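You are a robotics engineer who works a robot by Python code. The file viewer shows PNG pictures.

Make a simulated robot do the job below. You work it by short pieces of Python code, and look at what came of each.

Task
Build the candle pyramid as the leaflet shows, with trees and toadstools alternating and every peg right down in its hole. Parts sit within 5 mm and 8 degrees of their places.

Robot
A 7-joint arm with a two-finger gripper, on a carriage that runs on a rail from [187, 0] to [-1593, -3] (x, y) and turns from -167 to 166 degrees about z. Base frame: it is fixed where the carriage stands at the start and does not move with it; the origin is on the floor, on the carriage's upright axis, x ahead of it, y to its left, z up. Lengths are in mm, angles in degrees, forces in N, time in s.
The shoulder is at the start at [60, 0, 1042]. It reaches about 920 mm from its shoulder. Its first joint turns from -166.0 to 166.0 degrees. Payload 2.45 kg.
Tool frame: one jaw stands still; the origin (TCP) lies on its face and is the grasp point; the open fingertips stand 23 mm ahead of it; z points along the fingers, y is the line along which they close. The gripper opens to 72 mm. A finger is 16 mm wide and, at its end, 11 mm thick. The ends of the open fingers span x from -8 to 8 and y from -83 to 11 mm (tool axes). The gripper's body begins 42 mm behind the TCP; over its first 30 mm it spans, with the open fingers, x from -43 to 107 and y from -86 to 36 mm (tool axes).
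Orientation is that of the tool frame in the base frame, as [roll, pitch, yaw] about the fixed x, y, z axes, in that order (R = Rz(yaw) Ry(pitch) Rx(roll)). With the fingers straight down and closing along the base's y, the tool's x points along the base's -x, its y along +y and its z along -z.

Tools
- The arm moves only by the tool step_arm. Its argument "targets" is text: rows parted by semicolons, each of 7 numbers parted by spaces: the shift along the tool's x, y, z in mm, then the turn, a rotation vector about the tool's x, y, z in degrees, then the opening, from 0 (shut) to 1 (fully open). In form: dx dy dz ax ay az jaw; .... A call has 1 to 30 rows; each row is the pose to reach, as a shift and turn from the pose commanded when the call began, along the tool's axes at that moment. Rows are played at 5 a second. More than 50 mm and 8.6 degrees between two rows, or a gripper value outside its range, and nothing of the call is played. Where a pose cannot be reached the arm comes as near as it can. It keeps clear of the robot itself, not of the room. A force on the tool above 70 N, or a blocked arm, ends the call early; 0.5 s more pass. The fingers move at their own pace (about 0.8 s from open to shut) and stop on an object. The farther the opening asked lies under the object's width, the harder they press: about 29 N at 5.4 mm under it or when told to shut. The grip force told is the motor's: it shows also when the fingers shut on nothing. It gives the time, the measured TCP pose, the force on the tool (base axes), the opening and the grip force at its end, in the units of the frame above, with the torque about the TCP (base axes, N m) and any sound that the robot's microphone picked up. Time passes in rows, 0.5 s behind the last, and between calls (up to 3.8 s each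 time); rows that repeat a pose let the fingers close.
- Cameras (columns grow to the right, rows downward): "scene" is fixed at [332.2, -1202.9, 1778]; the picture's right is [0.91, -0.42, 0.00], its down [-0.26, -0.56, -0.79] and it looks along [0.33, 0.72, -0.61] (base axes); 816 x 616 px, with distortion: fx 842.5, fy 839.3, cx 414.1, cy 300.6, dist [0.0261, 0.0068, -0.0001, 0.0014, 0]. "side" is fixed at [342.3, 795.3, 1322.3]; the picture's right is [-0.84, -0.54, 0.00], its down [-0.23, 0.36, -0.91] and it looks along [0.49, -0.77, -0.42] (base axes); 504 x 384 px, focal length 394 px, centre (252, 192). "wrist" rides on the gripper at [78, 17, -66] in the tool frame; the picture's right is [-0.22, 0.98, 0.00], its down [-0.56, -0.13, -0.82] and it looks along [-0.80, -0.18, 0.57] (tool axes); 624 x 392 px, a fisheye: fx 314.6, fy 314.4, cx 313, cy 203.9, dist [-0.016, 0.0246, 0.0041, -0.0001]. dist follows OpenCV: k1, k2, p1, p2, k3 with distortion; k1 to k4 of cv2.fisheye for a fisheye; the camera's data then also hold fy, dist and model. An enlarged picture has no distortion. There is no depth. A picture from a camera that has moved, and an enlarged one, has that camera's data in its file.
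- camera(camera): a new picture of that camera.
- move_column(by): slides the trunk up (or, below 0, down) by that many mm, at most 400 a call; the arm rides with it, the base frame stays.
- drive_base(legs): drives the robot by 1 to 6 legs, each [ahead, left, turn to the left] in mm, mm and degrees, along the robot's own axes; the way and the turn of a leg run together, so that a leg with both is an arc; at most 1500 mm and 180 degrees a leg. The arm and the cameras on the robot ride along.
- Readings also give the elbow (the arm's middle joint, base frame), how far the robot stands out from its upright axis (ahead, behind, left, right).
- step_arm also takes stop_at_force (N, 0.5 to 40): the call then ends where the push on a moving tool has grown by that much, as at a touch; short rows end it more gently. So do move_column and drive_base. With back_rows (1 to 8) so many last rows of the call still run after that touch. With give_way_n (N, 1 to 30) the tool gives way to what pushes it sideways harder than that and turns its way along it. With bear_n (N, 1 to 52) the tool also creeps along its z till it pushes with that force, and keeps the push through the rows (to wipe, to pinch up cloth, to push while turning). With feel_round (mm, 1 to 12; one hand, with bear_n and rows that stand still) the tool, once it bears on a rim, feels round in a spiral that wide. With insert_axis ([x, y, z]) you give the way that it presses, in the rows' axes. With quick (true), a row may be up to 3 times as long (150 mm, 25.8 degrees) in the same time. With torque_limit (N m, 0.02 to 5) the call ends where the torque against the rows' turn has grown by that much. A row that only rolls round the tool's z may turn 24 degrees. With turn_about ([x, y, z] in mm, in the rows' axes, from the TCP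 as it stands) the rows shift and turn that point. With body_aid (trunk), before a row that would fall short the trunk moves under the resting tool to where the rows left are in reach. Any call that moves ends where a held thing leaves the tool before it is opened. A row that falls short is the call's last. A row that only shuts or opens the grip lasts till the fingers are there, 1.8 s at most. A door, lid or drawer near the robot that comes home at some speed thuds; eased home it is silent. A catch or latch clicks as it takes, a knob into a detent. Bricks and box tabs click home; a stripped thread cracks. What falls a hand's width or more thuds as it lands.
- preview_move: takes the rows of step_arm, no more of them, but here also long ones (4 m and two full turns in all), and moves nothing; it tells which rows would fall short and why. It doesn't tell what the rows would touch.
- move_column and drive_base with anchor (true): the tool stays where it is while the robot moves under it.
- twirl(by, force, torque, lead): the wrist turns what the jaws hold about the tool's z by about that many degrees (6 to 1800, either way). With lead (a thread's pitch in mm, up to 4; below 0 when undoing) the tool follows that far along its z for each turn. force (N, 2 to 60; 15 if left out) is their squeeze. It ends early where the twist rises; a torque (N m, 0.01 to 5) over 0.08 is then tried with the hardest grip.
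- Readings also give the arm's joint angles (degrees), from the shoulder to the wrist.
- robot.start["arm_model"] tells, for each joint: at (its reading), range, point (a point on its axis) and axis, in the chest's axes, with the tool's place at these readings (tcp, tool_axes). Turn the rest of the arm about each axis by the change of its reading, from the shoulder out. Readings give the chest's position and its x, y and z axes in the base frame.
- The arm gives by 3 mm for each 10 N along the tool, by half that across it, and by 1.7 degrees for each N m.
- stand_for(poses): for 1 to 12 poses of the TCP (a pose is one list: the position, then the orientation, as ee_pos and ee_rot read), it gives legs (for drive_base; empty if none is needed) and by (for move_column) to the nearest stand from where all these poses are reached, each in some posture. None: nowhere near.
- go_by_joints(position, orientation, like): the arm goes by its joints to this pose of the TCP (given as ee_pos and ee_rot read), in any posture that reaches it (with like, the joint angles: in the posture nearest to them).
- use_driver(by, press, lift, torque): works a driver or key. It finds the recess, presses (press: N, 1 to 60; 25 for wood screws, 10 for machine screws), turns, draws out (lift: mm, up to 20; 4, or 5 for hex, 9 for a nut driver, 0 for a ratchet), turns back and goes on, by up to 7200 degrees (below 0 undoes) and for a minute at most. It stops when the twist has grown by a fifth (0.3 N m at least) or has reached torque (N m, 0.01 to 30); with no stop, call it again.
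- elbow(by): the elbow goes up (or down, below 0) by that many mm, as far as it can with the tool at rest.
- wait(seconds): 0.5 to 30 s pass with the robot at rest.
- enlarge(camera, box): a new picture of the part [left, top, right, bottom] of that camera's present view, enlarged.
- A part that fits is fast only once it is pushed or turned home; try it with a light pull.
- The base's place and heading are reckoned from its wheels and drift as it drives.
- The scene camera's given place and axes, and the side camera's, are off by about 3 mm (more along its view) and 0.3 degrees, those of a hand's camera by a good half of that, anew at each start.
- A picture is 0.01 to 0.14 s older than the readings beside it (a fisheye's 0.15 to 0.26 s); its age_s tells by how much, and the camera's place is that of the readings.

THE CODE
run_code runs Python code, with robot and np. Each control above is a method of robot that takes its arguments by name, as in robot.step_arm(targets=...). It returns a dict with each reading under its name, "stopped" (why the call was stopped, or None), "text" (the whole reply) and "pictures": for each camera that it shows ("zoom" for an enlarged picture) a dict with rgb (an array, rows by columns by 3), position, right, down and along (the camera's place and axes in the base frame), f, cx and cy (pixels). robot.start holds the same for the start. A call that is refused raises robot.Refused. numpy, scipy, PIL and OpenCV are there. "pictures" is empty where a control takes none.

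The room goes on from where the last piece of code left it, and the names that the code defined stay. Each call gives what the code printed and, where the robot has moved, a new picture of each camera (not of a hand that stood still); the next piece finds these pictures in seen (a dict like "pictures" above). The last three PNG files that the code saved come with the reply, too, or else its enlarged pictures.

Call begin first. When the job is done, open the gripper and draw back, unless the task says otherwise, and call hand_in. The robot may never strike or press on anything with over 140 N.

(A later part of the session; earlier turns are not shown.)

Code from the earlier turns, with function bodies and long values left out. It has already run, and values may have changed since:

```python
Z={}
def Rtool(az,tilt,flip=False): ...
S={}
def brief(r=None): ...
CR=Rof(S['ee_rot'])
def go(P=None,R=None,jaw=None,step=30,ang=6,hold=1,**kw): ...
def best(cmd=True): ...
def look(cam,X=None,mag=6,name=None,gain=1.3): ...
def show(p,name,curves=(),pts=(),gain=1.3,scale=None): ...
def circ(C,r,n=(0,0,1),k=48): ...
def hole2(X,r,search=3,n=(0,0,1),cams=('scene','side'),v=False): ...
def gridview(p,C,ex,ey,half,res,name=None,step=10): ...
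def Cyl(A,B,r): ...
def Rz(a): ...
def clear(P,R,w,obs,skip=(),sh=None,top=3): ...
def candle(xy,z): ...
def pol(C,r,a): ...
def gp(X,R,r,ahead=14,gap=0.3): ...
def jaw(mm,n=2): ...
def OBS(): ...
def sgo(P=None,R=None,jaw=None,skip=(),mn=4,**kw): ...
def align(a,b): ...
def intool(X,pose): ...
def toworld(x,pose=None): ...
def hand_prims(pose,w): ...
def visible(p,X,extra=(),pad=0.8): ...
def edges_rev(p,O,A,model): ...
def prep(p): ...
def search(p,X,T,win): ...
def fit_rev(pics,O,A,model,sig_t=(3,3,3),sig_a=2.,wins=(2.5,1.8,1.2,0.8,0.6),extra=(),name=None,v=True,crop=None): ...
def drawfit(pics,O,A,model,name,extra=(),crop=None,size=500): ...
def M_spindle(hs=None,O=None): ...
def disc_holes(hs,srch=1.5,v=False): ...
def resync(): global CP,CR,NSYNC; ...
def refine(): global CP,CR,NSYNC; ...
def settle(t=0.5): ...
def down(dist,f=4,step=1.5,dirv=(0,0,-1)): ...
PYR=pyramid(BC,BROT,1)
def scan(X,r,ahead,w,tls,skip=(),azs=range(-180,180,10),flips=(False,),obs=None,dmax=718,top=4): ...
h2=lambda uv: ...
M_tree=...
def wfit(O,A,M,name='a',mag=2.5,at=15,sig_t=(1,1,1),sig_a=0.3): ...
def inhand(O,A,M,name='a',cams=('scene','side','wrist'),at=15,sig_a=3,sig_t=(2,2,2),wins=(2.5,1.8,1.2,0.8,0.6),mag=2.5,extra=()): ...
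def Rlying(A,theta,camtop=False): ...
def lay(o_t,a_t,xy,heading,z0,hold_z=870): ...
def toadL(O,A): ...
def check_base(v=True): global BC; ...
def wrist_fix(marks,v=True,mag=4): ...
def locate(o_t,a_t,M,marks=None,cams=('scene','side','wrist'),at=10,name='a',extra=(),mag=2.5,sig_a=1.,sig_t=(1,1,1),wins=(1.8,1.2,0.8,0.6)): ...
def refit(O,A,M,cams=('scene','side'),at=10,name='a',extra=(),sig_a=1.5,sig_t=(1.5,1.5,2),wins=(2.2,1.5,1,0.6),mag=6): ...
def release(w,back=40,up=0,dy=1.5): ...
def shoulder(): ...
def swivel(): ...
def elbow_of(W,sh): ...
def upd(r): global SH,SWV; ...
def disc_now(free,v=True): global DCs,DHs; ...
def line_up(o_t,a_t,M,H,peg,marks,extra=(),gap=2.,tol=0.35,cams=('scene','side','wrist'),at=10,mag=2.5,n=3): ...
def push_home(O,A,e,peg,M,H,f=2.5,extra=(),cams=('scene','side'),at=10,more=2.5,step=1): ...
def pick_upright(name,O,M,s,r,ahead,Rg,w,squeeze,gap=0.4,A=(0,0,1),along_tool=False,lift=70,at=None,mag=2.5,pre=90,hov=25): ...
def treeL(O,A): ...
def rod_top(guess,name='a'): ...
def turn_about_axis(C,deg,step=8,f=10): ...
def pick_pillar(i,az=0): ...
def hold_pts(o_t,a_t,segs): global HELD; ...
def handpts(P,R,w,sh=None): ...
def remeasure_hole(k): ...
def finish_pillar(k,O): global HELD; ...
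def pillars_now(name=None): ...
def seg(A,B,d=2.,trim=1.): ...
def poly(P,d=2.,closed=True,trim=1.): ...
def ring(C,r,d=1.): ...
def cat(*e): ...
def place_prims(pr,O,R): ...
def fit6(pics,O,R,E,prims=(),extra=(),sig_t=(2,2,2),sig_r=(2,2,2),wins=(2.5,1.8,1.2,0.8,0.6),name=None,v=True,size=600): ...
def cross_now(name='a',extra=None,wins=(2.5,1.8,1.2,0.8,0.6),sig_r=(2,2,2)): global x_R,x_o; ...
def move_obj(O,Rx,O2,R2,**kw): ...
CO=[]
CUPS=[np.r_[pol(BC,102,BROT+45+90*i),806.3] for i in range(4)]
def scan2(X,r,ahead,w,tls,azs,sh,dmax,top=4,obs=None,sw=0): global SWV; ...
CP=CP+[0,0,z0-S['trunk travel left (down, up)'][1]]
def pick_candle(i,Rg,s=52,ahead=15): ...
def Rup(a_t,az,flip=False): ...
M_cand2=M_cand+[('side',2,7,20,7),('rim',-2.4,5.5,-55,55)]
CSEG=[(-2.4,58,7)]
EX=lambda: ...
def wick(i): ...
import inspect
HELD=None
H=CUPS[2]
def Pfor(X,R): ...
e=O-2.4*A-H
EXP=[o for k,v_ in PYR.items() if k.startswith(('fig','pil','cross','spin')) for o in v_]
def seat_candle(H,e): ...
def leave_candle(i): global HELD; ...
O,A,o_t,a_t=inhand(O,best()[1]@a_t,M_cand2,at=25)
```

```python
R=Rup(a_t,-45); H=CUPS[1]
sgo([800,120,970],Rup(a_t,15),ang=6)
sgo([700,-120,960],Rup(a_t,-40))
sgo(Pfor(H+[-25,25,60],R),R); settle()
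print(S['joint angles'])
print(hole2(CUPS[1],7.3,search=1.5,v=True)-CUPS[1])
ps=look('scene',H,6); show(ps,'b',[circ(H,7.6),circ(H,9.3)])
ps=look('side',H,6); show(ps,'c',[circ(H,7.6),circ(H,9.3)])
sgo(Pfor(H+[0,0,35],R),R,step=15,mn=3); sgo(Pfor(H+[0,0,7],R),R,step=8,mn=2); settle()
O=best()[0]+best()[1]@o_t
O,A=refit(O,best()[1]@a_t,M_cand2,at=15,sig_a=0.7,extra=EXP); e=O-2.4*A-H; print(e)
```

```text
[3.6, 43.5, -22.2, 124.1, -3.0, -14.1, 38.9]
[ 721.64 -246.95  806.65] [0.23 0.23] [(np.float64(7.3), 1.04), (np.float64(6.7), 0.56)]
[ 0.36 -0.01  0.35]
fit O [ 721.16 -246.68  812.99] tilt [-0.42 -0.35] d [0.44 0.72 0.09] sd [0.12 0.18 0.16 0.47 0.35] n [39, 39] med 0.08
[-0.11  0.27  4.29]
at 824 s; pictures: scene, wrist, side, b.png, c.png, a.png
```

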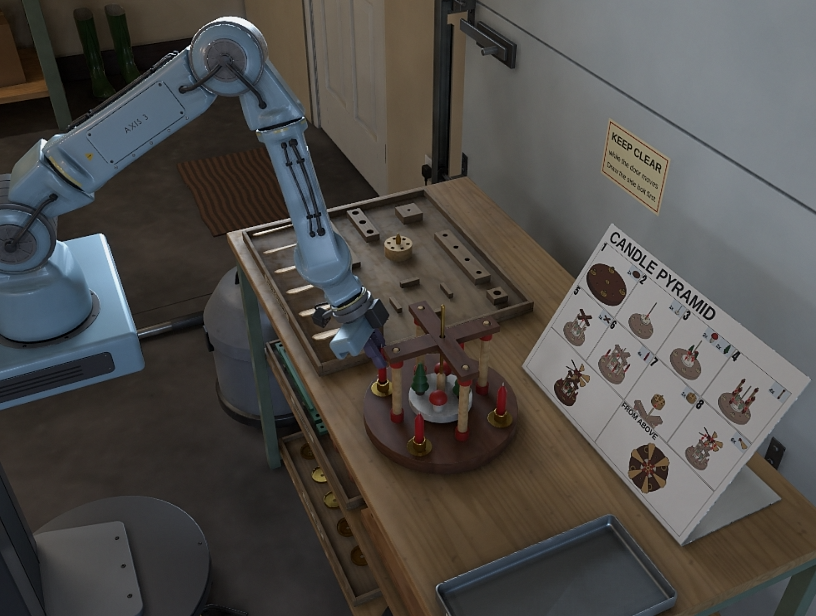

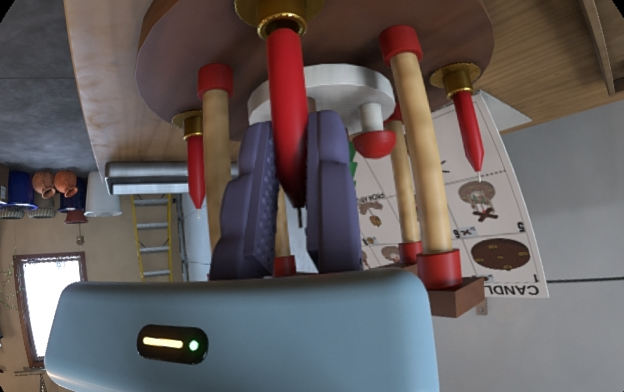

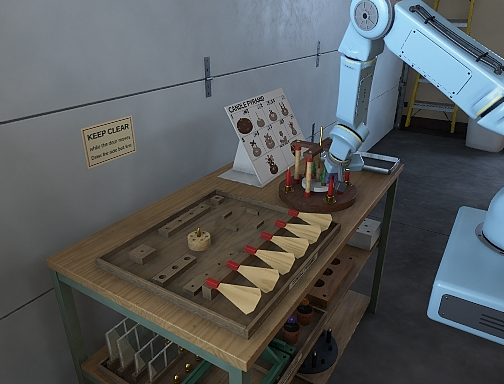

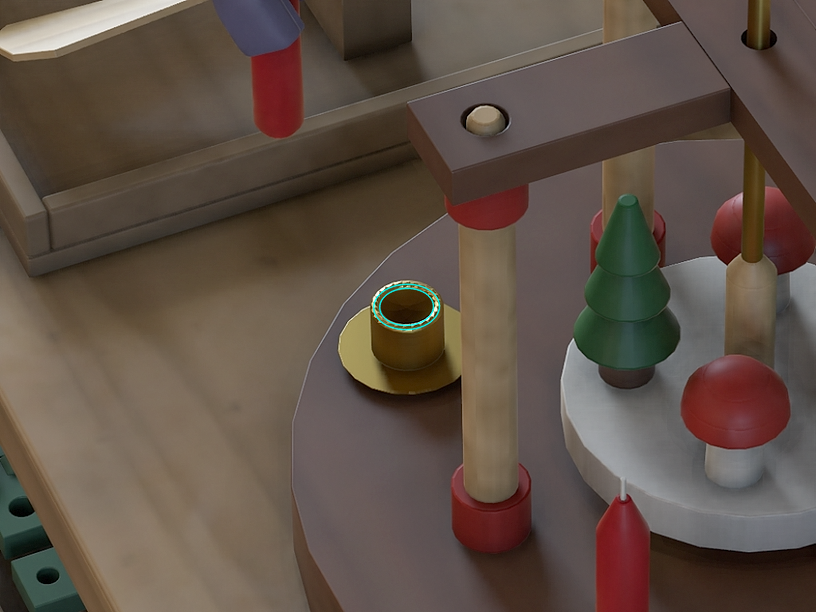

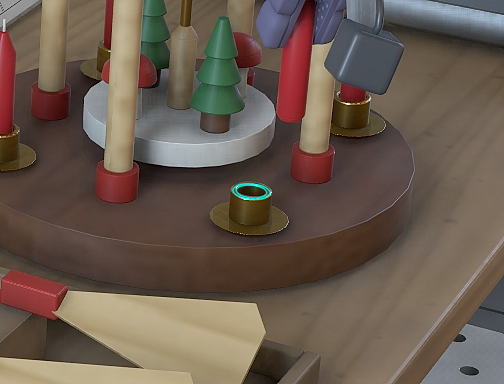

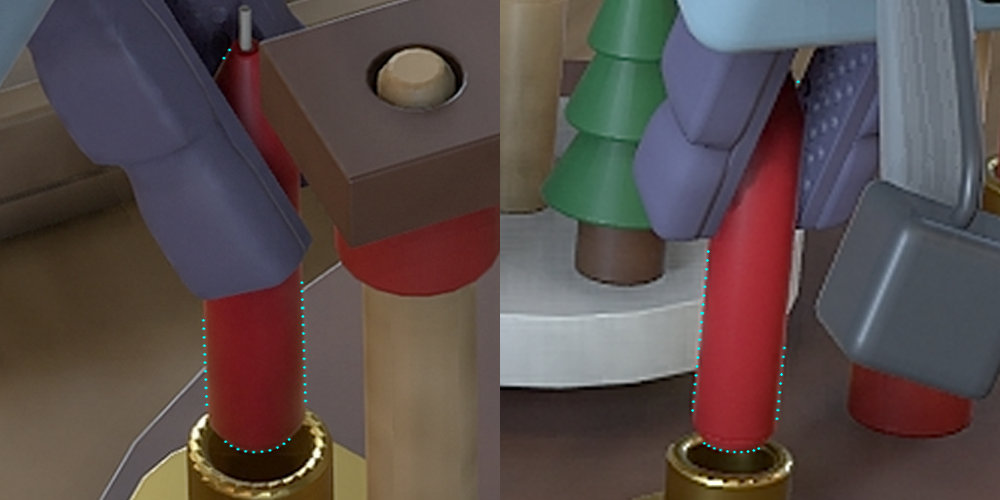

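```python
seat_candle(H+[0.15,0,0],e-[0.15,0,0])
pose=best(); fz=(pose[0]+pose[1]@o_t)[2]-2.4; print(fz)
if fz<794:
    leave_candle(1)
    sgo([700,-100,960],Rtool(-30,25)); sgo([780,60,960],Rtool(0,10)); settle()
    O,A=wick(1)
```

```text
fit O [ 721.13 -246.75  811.09] tilt [-0.25 -0.23] d [-0.3   0.19 -0.11] sd [0.11 0.17 0.16 0.39 0.32] n [39, 36] med 0.09
[-0.29  0.2   2.39]
  >> stopped in row 21: the force on the tool changed by as much as was asked; the commanded pose now lies on the row's line, as far along as the tool got
went 17.48 F [0.2, -0.1, -0.2] stop stopped in row 21: the force on the tool changed by as much as was asked; the commanded pose now lies on the row's line, as far along as the tool got
  >> stopped in row 4: the force on the tool changed by as much as was asked; the commanded pose now lies on the row's line, as far along as the tool got
went 0.11 F [-0.3, -0.2, -0.3] stop stopped in row 4: the force on the tool changed by as much as was asked; the commanded pose now lies on the row's line, as far along as the tool got
foot z 791.6329636010734
791.4118071852242
fit O [ 721.62 -246.55  793.62] tilt [-0.04  0.2 ] d [0.34 0.39 1.22] sd [0.17 0.39 0.29 0.45 0.23] n [66, 66] med 0.12
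  foot z 791.2155378558318 [0.34 0.39]
at 841 s; pictures: scene, wrist, side, a.png
```

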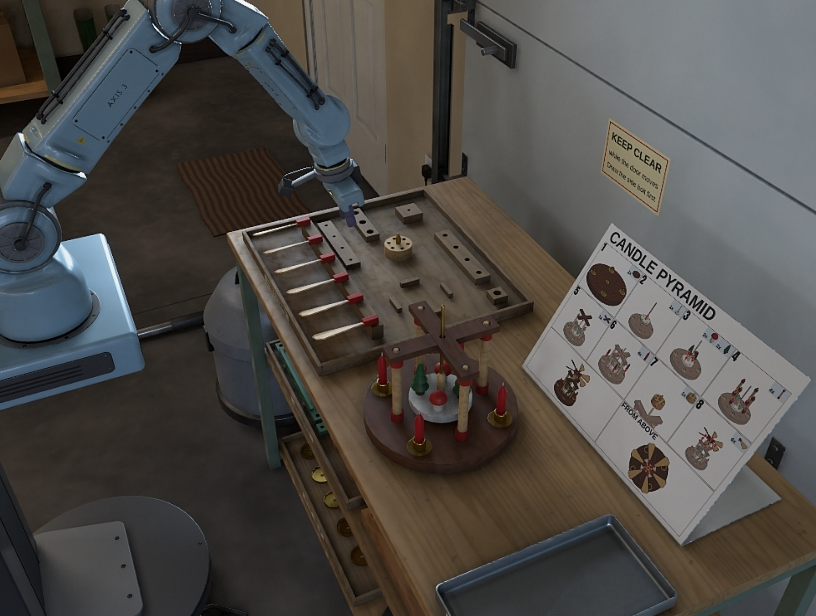

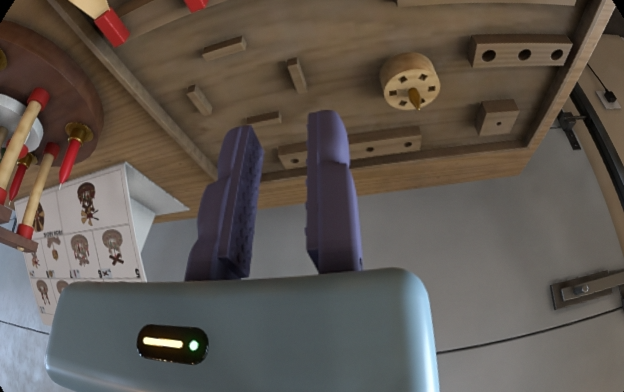

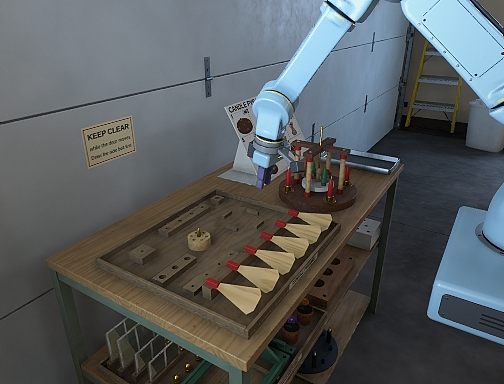

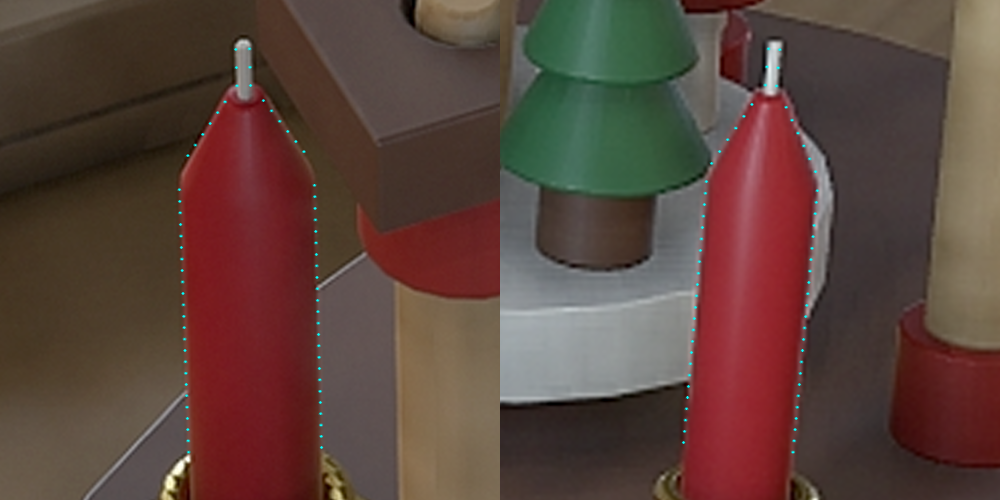

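```python
from PIL import Image
def zoom(cam,box,name):
    r=robot.enlarge(camera=cam,box=box); p=r['pictures']['zoom']; Image.fromarray(p['rgb']).save(name+'.png'); return p
p=zoom('scene',[610,380,746,500],'a')
p=zoom('scene',[660,395,760,485],'b')
HUB=np.array([921.5,136.6,794.])
p=look('wrist',HUB,6,'c')
```

```text
at 841 s; pictures: a.png, b.png, c.png
```

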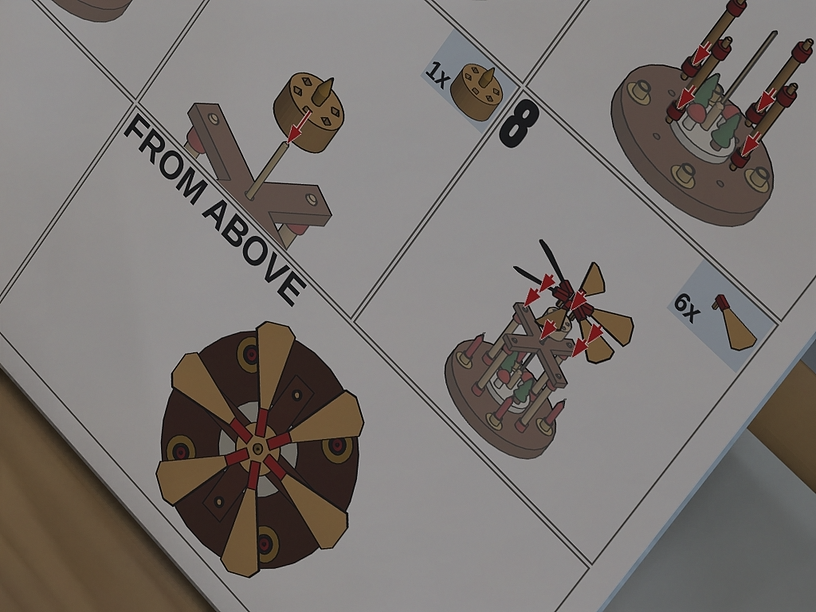

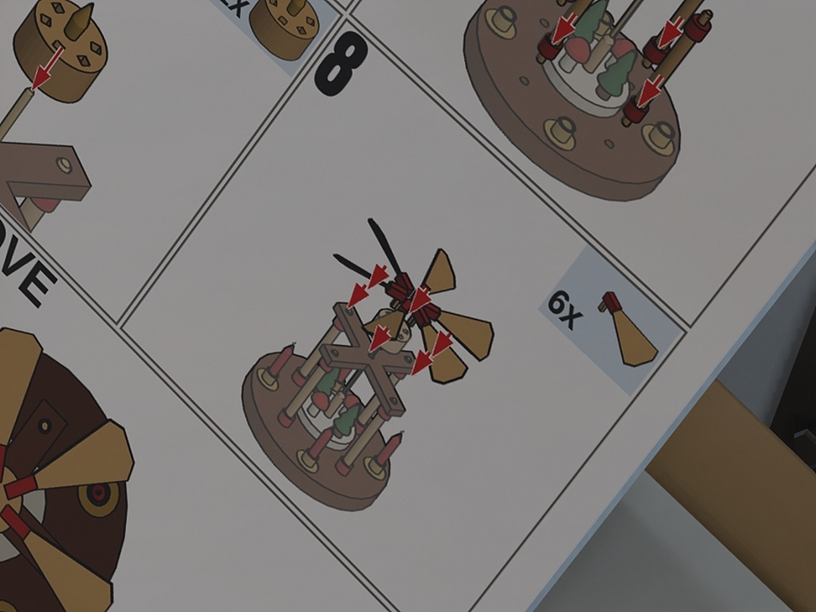

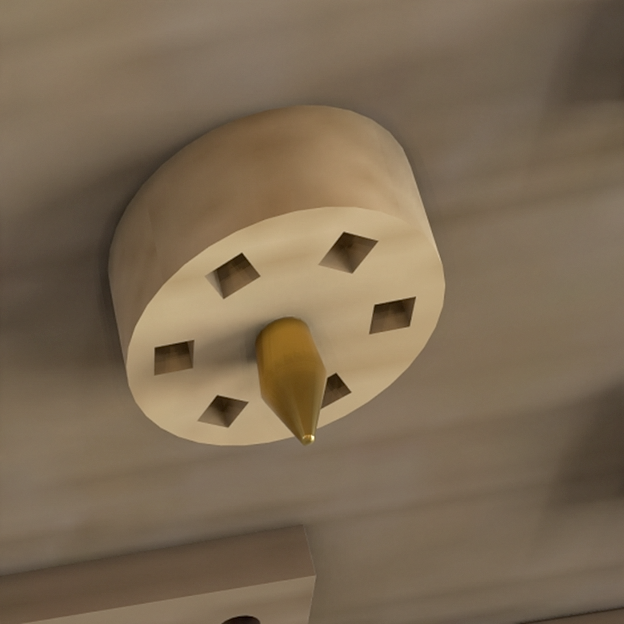

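```python
pw=Z['c']; ps=look('scene',HUB,6); pd=look('side',HUB,6)
ims=[gridview(p,HUB,np.array([1.,0,0]),np.array([0,-1.,0]),35,0.1,step=5) for p in (pw,ps)]
Image.fromarray(np.hstack(ims)).save('a.png')
show(ps,'b',[circ(HUB,29),circ(HUB-[0,0,26],29)])
```

```text
at 841 s; pictures: a.png, b.png
```

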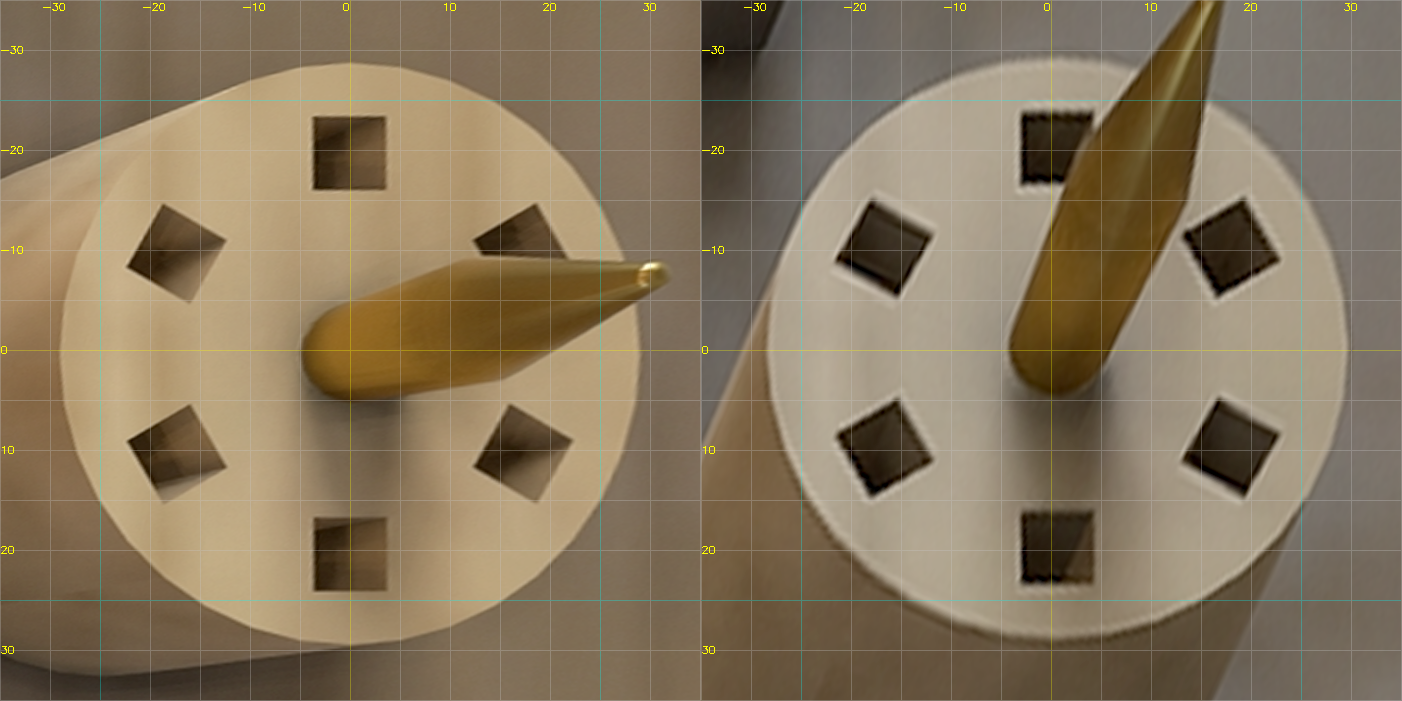

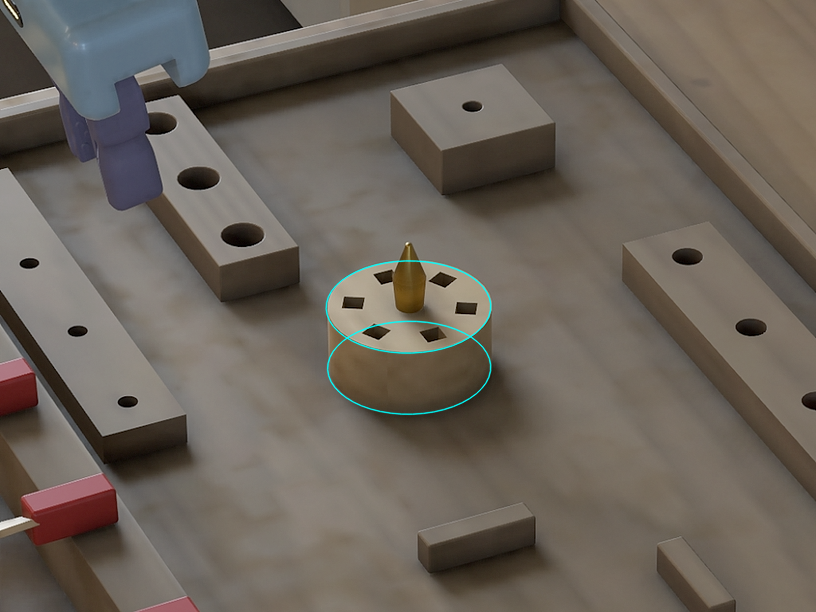

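```python
p=zoom('scene',[615,435,685,500],'a')
p=zoom('scene',[655,325,775,435],'b')
p=zoom('scene',[545,300,670,420],'c')
```

```text
at 841 s; pictures: a.png, b.png, c.png
```

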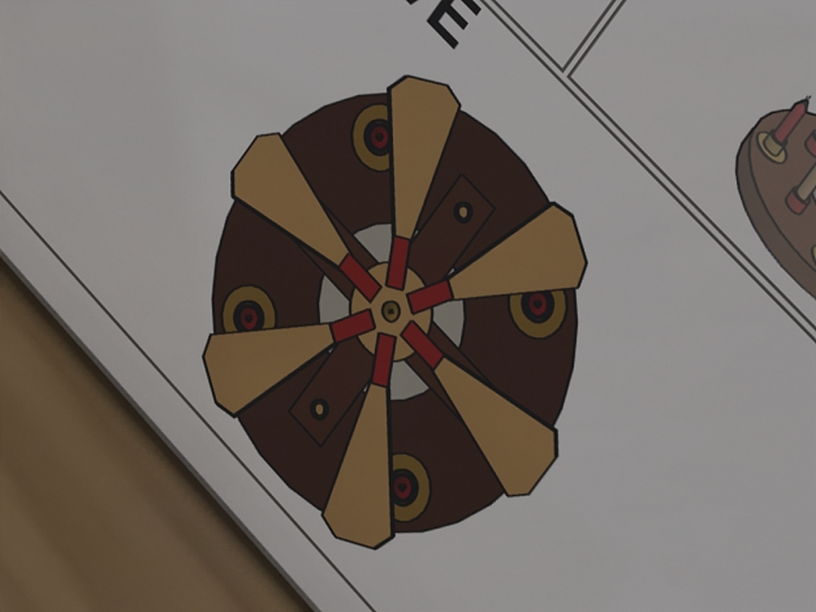

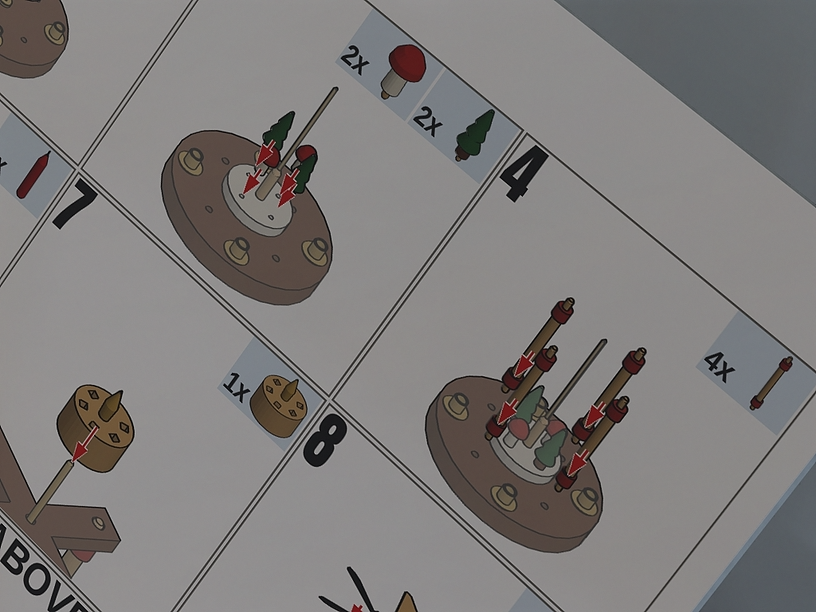

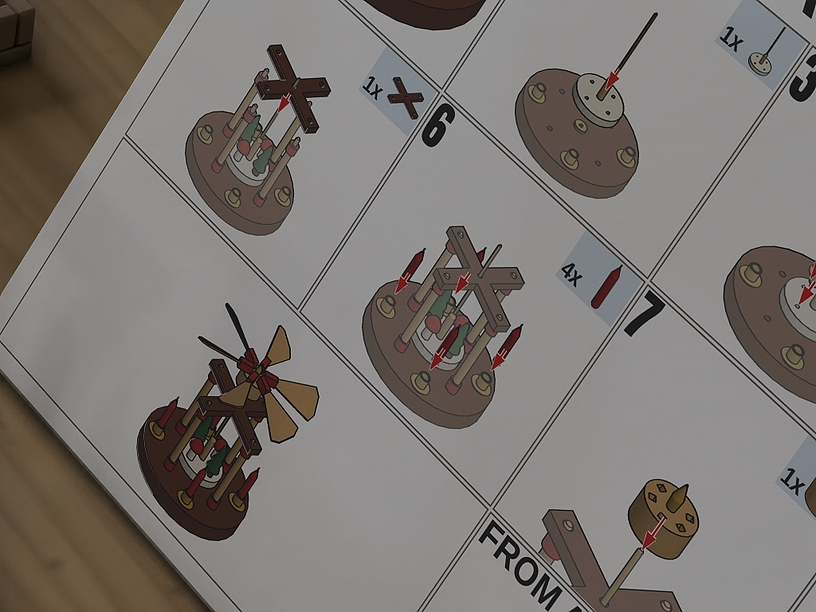

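```python
print([(j['at'],j['range']) for j in robot.start['arm_model']['joints']] if 'joints' in robot.start['arm_model'] else robot.start['arm_model'])
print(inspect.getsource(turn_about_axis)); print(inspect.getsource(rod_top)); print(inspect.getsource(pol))
for k,v_ in PYR.items():
    if k.startswith(('fig','spin')): print(k,[(o[1].round(1),o[2].round(1),o[3]) for o in v_])
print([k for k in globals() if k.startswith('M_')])
print(M_tree if 'M_tree' in globals() else '')
print(rod_top([792.95,-319.3,997.3]))
```

```text
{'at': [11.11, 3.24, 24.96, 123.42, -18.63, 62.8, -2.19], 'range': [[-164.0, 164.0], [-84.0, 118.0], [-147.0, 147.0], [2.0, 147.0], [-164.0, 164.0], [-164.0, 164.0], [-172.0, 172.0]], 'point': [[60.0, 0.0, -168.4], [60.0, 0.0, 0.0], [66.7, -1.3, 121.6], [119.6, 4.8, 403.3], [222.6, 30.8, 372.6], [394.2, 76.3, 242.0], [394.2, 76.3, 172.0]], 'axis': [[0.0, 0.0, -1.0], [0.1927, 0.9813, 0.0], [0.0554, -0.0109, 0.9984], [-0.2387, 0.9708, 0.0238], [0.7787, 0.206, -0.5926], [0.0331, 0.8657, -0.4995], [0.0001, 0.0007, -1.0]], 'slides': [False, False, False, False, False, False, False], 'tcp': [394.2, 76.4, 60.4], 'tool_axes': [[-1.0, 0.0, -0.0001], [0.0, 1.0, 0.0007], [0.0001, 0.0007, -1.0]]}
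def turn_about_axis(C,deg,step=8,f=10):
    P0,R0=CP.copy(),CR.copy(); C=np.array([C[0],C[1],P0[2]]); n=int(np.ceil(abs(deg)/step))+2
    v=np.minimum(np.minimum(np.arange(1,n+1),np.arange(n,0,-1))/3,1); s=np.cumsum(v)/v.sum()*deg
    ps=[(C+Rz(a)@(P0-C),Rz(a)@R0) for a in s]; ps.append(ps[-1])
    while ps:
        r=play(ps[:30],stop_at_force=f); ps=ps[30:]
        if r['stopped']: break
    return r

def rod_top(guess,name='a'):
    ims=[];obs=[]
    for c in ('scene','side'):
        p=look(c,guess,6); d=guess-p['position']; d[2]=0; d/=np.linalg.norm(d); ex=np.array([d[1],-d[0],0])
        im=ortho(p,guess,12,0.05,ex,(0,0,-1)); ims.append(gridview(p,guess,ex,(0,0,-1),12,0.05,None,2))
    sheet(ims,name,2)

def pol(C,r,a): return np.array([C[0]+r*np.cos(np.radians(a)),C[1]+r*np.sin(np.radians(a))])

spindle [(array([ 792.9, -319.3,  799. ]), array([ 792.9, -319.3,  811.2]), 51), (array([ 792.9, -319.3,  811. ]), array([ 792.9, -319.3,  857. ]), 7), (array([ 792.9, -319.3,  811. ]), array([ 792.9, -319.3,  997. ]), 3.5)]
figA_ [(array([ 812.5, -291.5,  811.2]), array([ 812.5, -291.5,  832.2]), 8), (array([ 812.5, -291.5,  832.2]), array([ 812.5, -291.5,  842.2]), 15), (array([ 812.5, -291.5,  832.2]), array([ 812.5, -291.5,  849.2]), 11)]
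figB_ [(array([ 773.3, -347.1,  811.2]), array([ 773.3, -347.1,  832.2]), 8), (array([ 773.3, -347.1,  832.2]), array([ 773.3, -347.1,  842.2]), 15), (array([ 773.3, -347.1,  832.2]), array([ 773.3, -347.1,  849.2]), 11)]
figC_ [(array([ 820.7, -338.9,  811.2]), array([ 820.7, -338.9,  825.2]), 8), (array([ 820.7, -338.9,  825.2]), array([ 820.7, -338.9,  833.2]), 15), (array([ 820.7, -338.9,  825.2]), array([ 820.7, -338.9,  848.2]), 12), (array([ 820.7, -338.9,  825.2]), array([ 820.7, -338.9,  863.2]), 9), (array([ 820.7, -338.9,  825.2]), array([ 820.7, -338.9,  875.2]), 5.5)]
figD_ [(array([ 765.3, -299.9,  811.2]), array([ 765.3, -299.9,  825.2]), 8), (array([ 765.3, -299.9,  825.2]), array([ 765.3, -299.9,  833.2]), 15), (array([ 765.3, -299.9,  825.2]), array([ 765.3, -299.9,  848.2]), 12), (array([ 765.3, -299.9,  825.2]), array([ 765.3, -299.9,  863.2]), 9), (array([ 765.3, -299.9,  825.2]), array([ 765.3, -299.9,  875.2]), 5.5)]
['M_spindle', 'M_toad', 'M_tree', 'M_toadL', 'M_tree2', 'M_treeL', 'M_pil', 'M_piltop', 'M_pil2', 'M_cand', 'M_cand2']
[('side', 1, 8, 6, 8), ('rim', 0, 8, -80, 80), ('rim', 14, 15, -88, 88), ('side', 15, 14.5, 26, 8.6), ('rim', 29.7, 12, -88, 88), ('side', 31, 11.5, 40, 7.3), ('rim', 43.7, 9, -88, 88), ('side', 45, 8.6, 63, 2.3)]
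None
at 841 s; pictures: a.png
```

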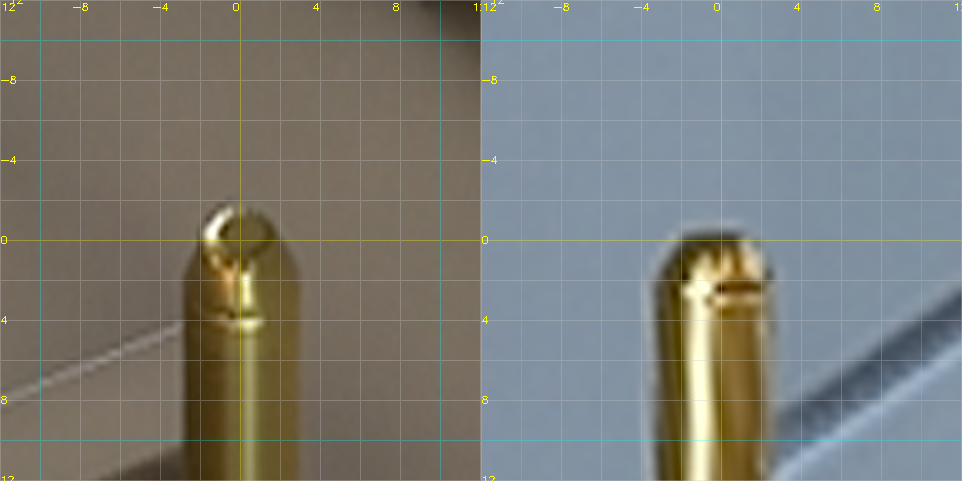

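```python
SA=np.array([792.95,-319.3,997.3])
R=Rtool(-45,0); Pg=gp(SA-[0,0,10],R,3,14,0)
sgo([780,-60,1060],Rtool(-20,0),jaw=20/72)
sgo(Pg+3*R[:,1]+[0,0,50],R); settle()
sgo(Pg+3*R[:,1],R,step=10,mn=1.5); settle()
M_rod=[('side',-30,3,-3,3)]
pics=[look(c,SA-[0,0,10],6 if c!='wrist' else 3) for c in ('scene','side','wrist')]
O,A=fit_rev(pics[2:],SA,[0,0,1],[('side',-55,3,-22,3)],sig_t=(1,1,0.01),sig_a=0.1,name='a',wins=(1.8,1.2,0.8,0.5))
print(intool(O-10*A,best()))
show(pics[0],'b'); show(pics[1],'c')
```

```text
fit O [ 792.89 -319.61  997.3 ] tilt [0. 0.] d [-0.06 -0.31  0.  ] sd [0.43 0.8  0.01 0.1  0.1 ] n [44] med 0.05
[ 0.15 -6.82 14.4 ]
at 849 s; pictures: scene, wrist, side, a.png, b.png, c.png
```

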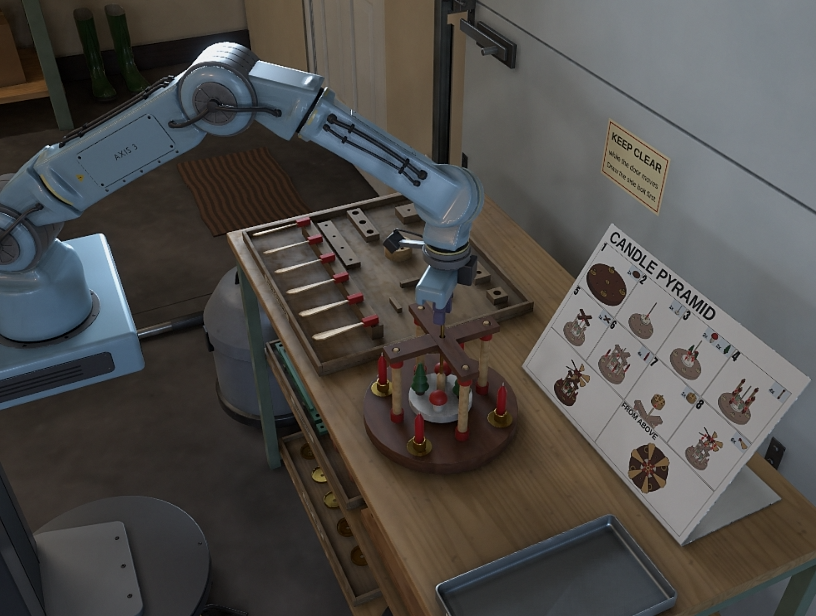

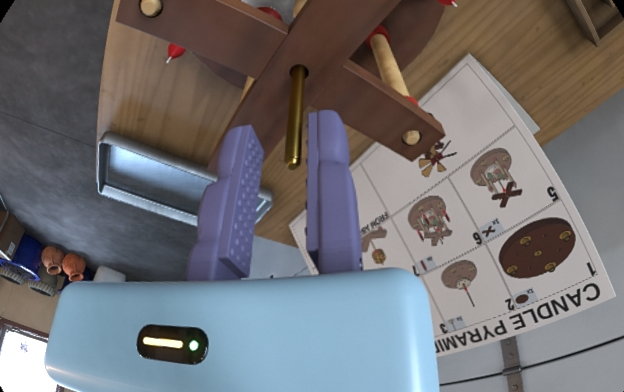

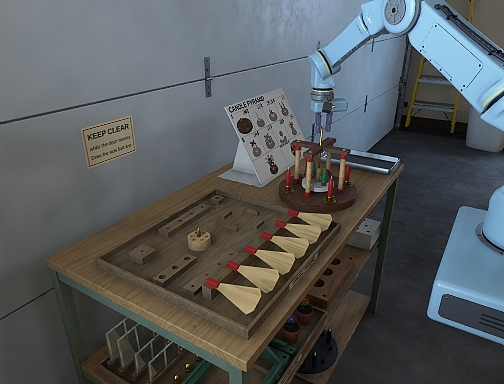

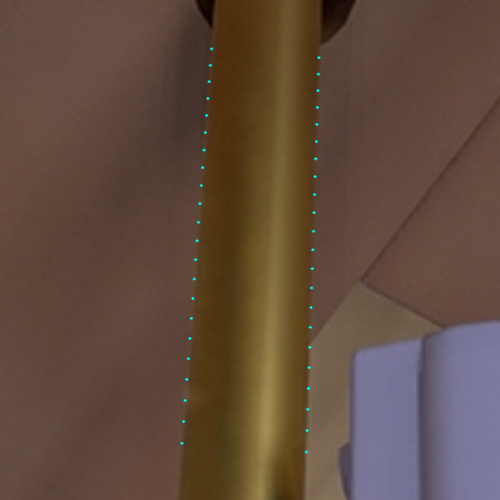

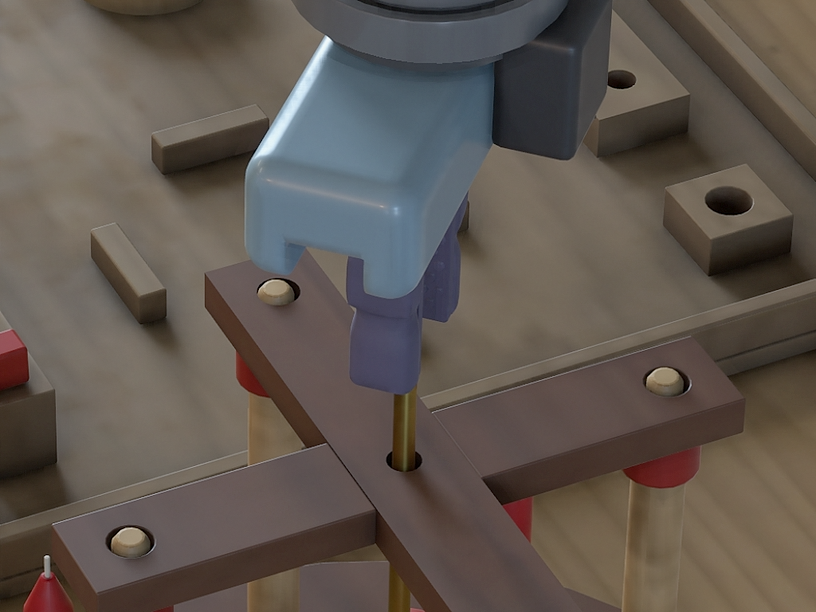

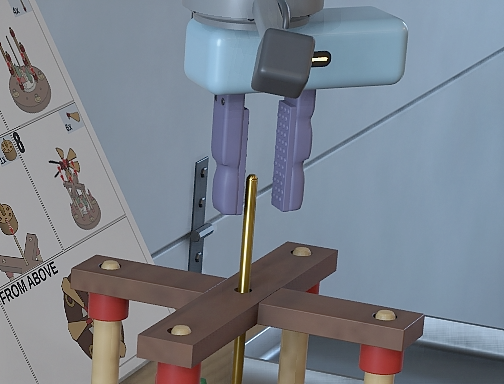

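```python
go(CP-3.7*CR[:,1]); settle(); jaw(3,3); brief()
Cc=CP-2.9*CR[:,1]
r=turn_about_axis(Cc,35.0,step=4,f=8); settle(); brief()
jaw(16,3); go(CP+2*CR[:,1]); go(CP+[0,0,50],step=12); settle()
for k in ('figA_','figB_','figC_','figD_'):
    PYR[k]=[Cyl(SA+Rz(35)@(o[1]-SA),SA+Rz(35)@(o[2]-SA),o[3]) for o in PYR[k]]
def tree_angles():
    out=[]
    for k in ('figC_','figD_'):
        X=PYR[k][0][1]; ex=[o for n,v_ in PYR.items() if n!=k for o in v_]
        O,A=refit(X,[0,0,1],M_tree,at=30,extra=ex,name='a' if k=='figC_' else 'b',sig_t=(3,3,0.5),sig_a=0.5,wins=(3,2.2,1.5,1,0.6)); d=O-SA; out.append(np.degrees(np.arctan2(d[1],d[0]))); print(k,out[-1],np.hypot(*d[:2]),O[2])
    return out
tree_angles()
```

```text
t 851.3 pos [ 797.2 -318.5 1001. ] rot [-179.9   -0.3  135.2] F [0.1 0.5 0.7] M [ 0.01  0.   -0.02] w 6.2 g 28.4 stop None
t 854.4 pos [ 794.4 -316.7 1001.1] rot [179.9  -0.3 170. ] F [0.  0.3 1.1] M [0.01 0.02 0.  ] w 6.2 g 28.4 stop None
fit O [ 827.06 -318.18  811.42] tilt [-0.07  0.22] d [0.15 1.3  0.22] sd [0.19 0.27 0.14 0.43 0.39] n [40, 50] med 0.14
figC_ 1.8857588531872818 34.12482681649786 811.4165949653877
fit O [ 759.09 -320.18  811.38] tilt [0.04 0.1 ] d [-0.11 -0.9   0.18] sd [0.11 0.16 0.07 0.24 0.17] n [187, 147] med 0.13
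figD_ -178.5140183890489 33.87133603187781 811.3794651405889
at 858 s; pictures: scene, wrist, side, a.png, b.png
```

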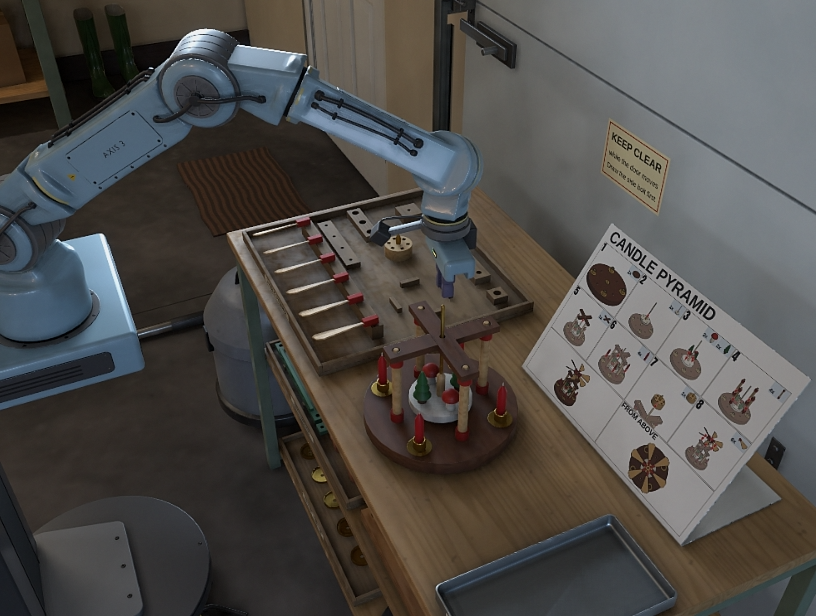

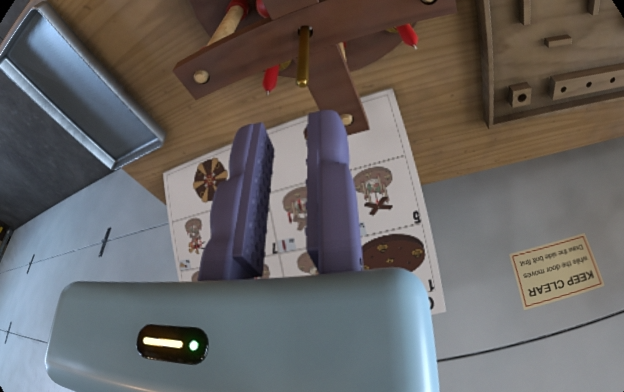

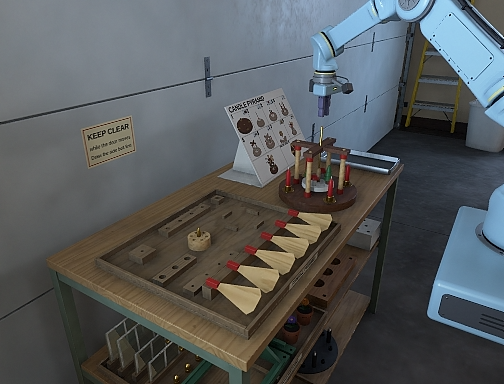

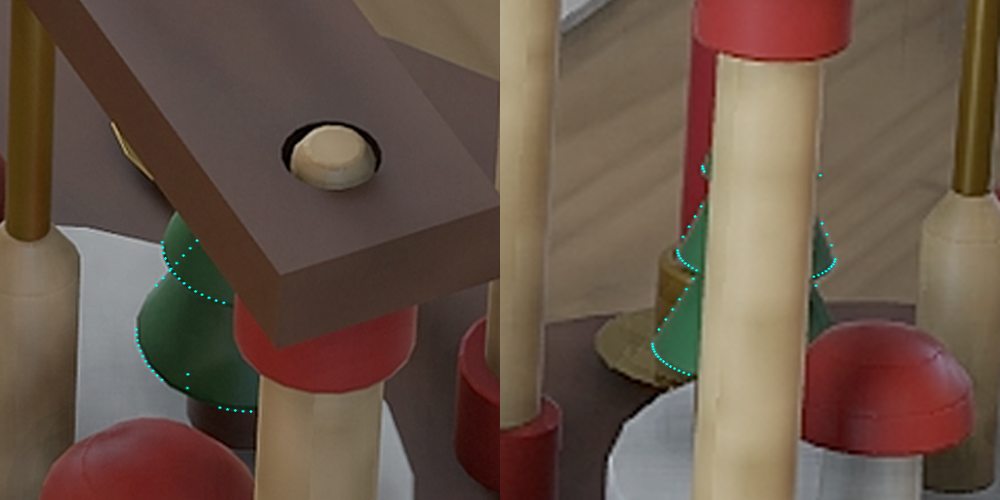

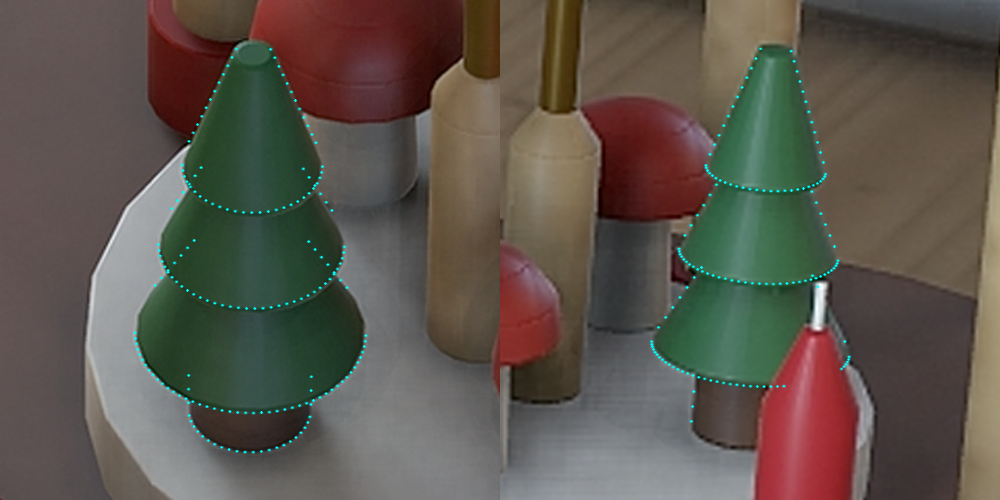

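```python
def sq(a,h=3.7,r=20,z=0,d=1.):
    return poly([Rz(a)@np.array([r+sx*h,sy*h,z]) for sx,sy in ((-1,-1),(1,-1),(1,1),(-1,1))],d,trim=0.7)
E_hub=cat(ring([0,0,0],28.93,2),ring([0,0,-26],28.93,2),*[sq(60*k) for k in range(6)])
P_hub=[Cyl([0,0,-26],[0,0,0],28.8),Cyl([0,0,0],[0,0,14],6),Cyl([0,0,0],[0,0,27],3.5)]
pics=[look(c,HUB,6) for c in ('scene','side')]
HO,HR=fit6(pics,HUB+[0.3,0,0],Rz(30),E_hub,P_hub,name='a',sig_r=(0.3,0.3,2),wins=(1.5,1,0.8,0.5))
R=Rtool(0,0); Pg=gp(HO+[0,0,-11],R,29,14,0)
print(clear(Pg+3*R[:,1],R,68,OBS(),('hub0',)))
sgo([830,-100,1050],R,jaw=68/72)
sgo(Pg+4*R[:,1]+[0,0,110],R); sgo(Pg+4*R[:,1]+[0,0,40],R,step=15); settle()
pw=look('wrist',HO,3)
O1,R1=fit6([pw],HO,HR,E_hub,P_hub,name='b',sig_r=(0.3,0.3,1),wins=(1.5,1,0.8,0.5)); print(intool(O1,pw['pose']))
```

```text
fit6 O [921.89 136.49 794.24] rpy [-0.03 -0.01 30.14] d [ 0.09 -0.11  0.24] sd [0.05 0.05 0.04 0.12 0.12 0.19] n [204, 289] med 0.05
(710, [(6.2, 'fix', 'trayfloor'), (6.2, 'mov', 'trayfloor'), (11.2, 'fix', 'table')])
fit6 O [921.21 135.85 794.75] rpy [ 0.03  0.06 30.12] d [-0.68 -0.64  0.52] sd [0.11 0.09 0.17 0.18 0.17 0.19] n [268] med 0.03
[  1.01 -32.38  41.72]
at 866 s; pictures: scene, wrist, side, a.png, b.png
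```

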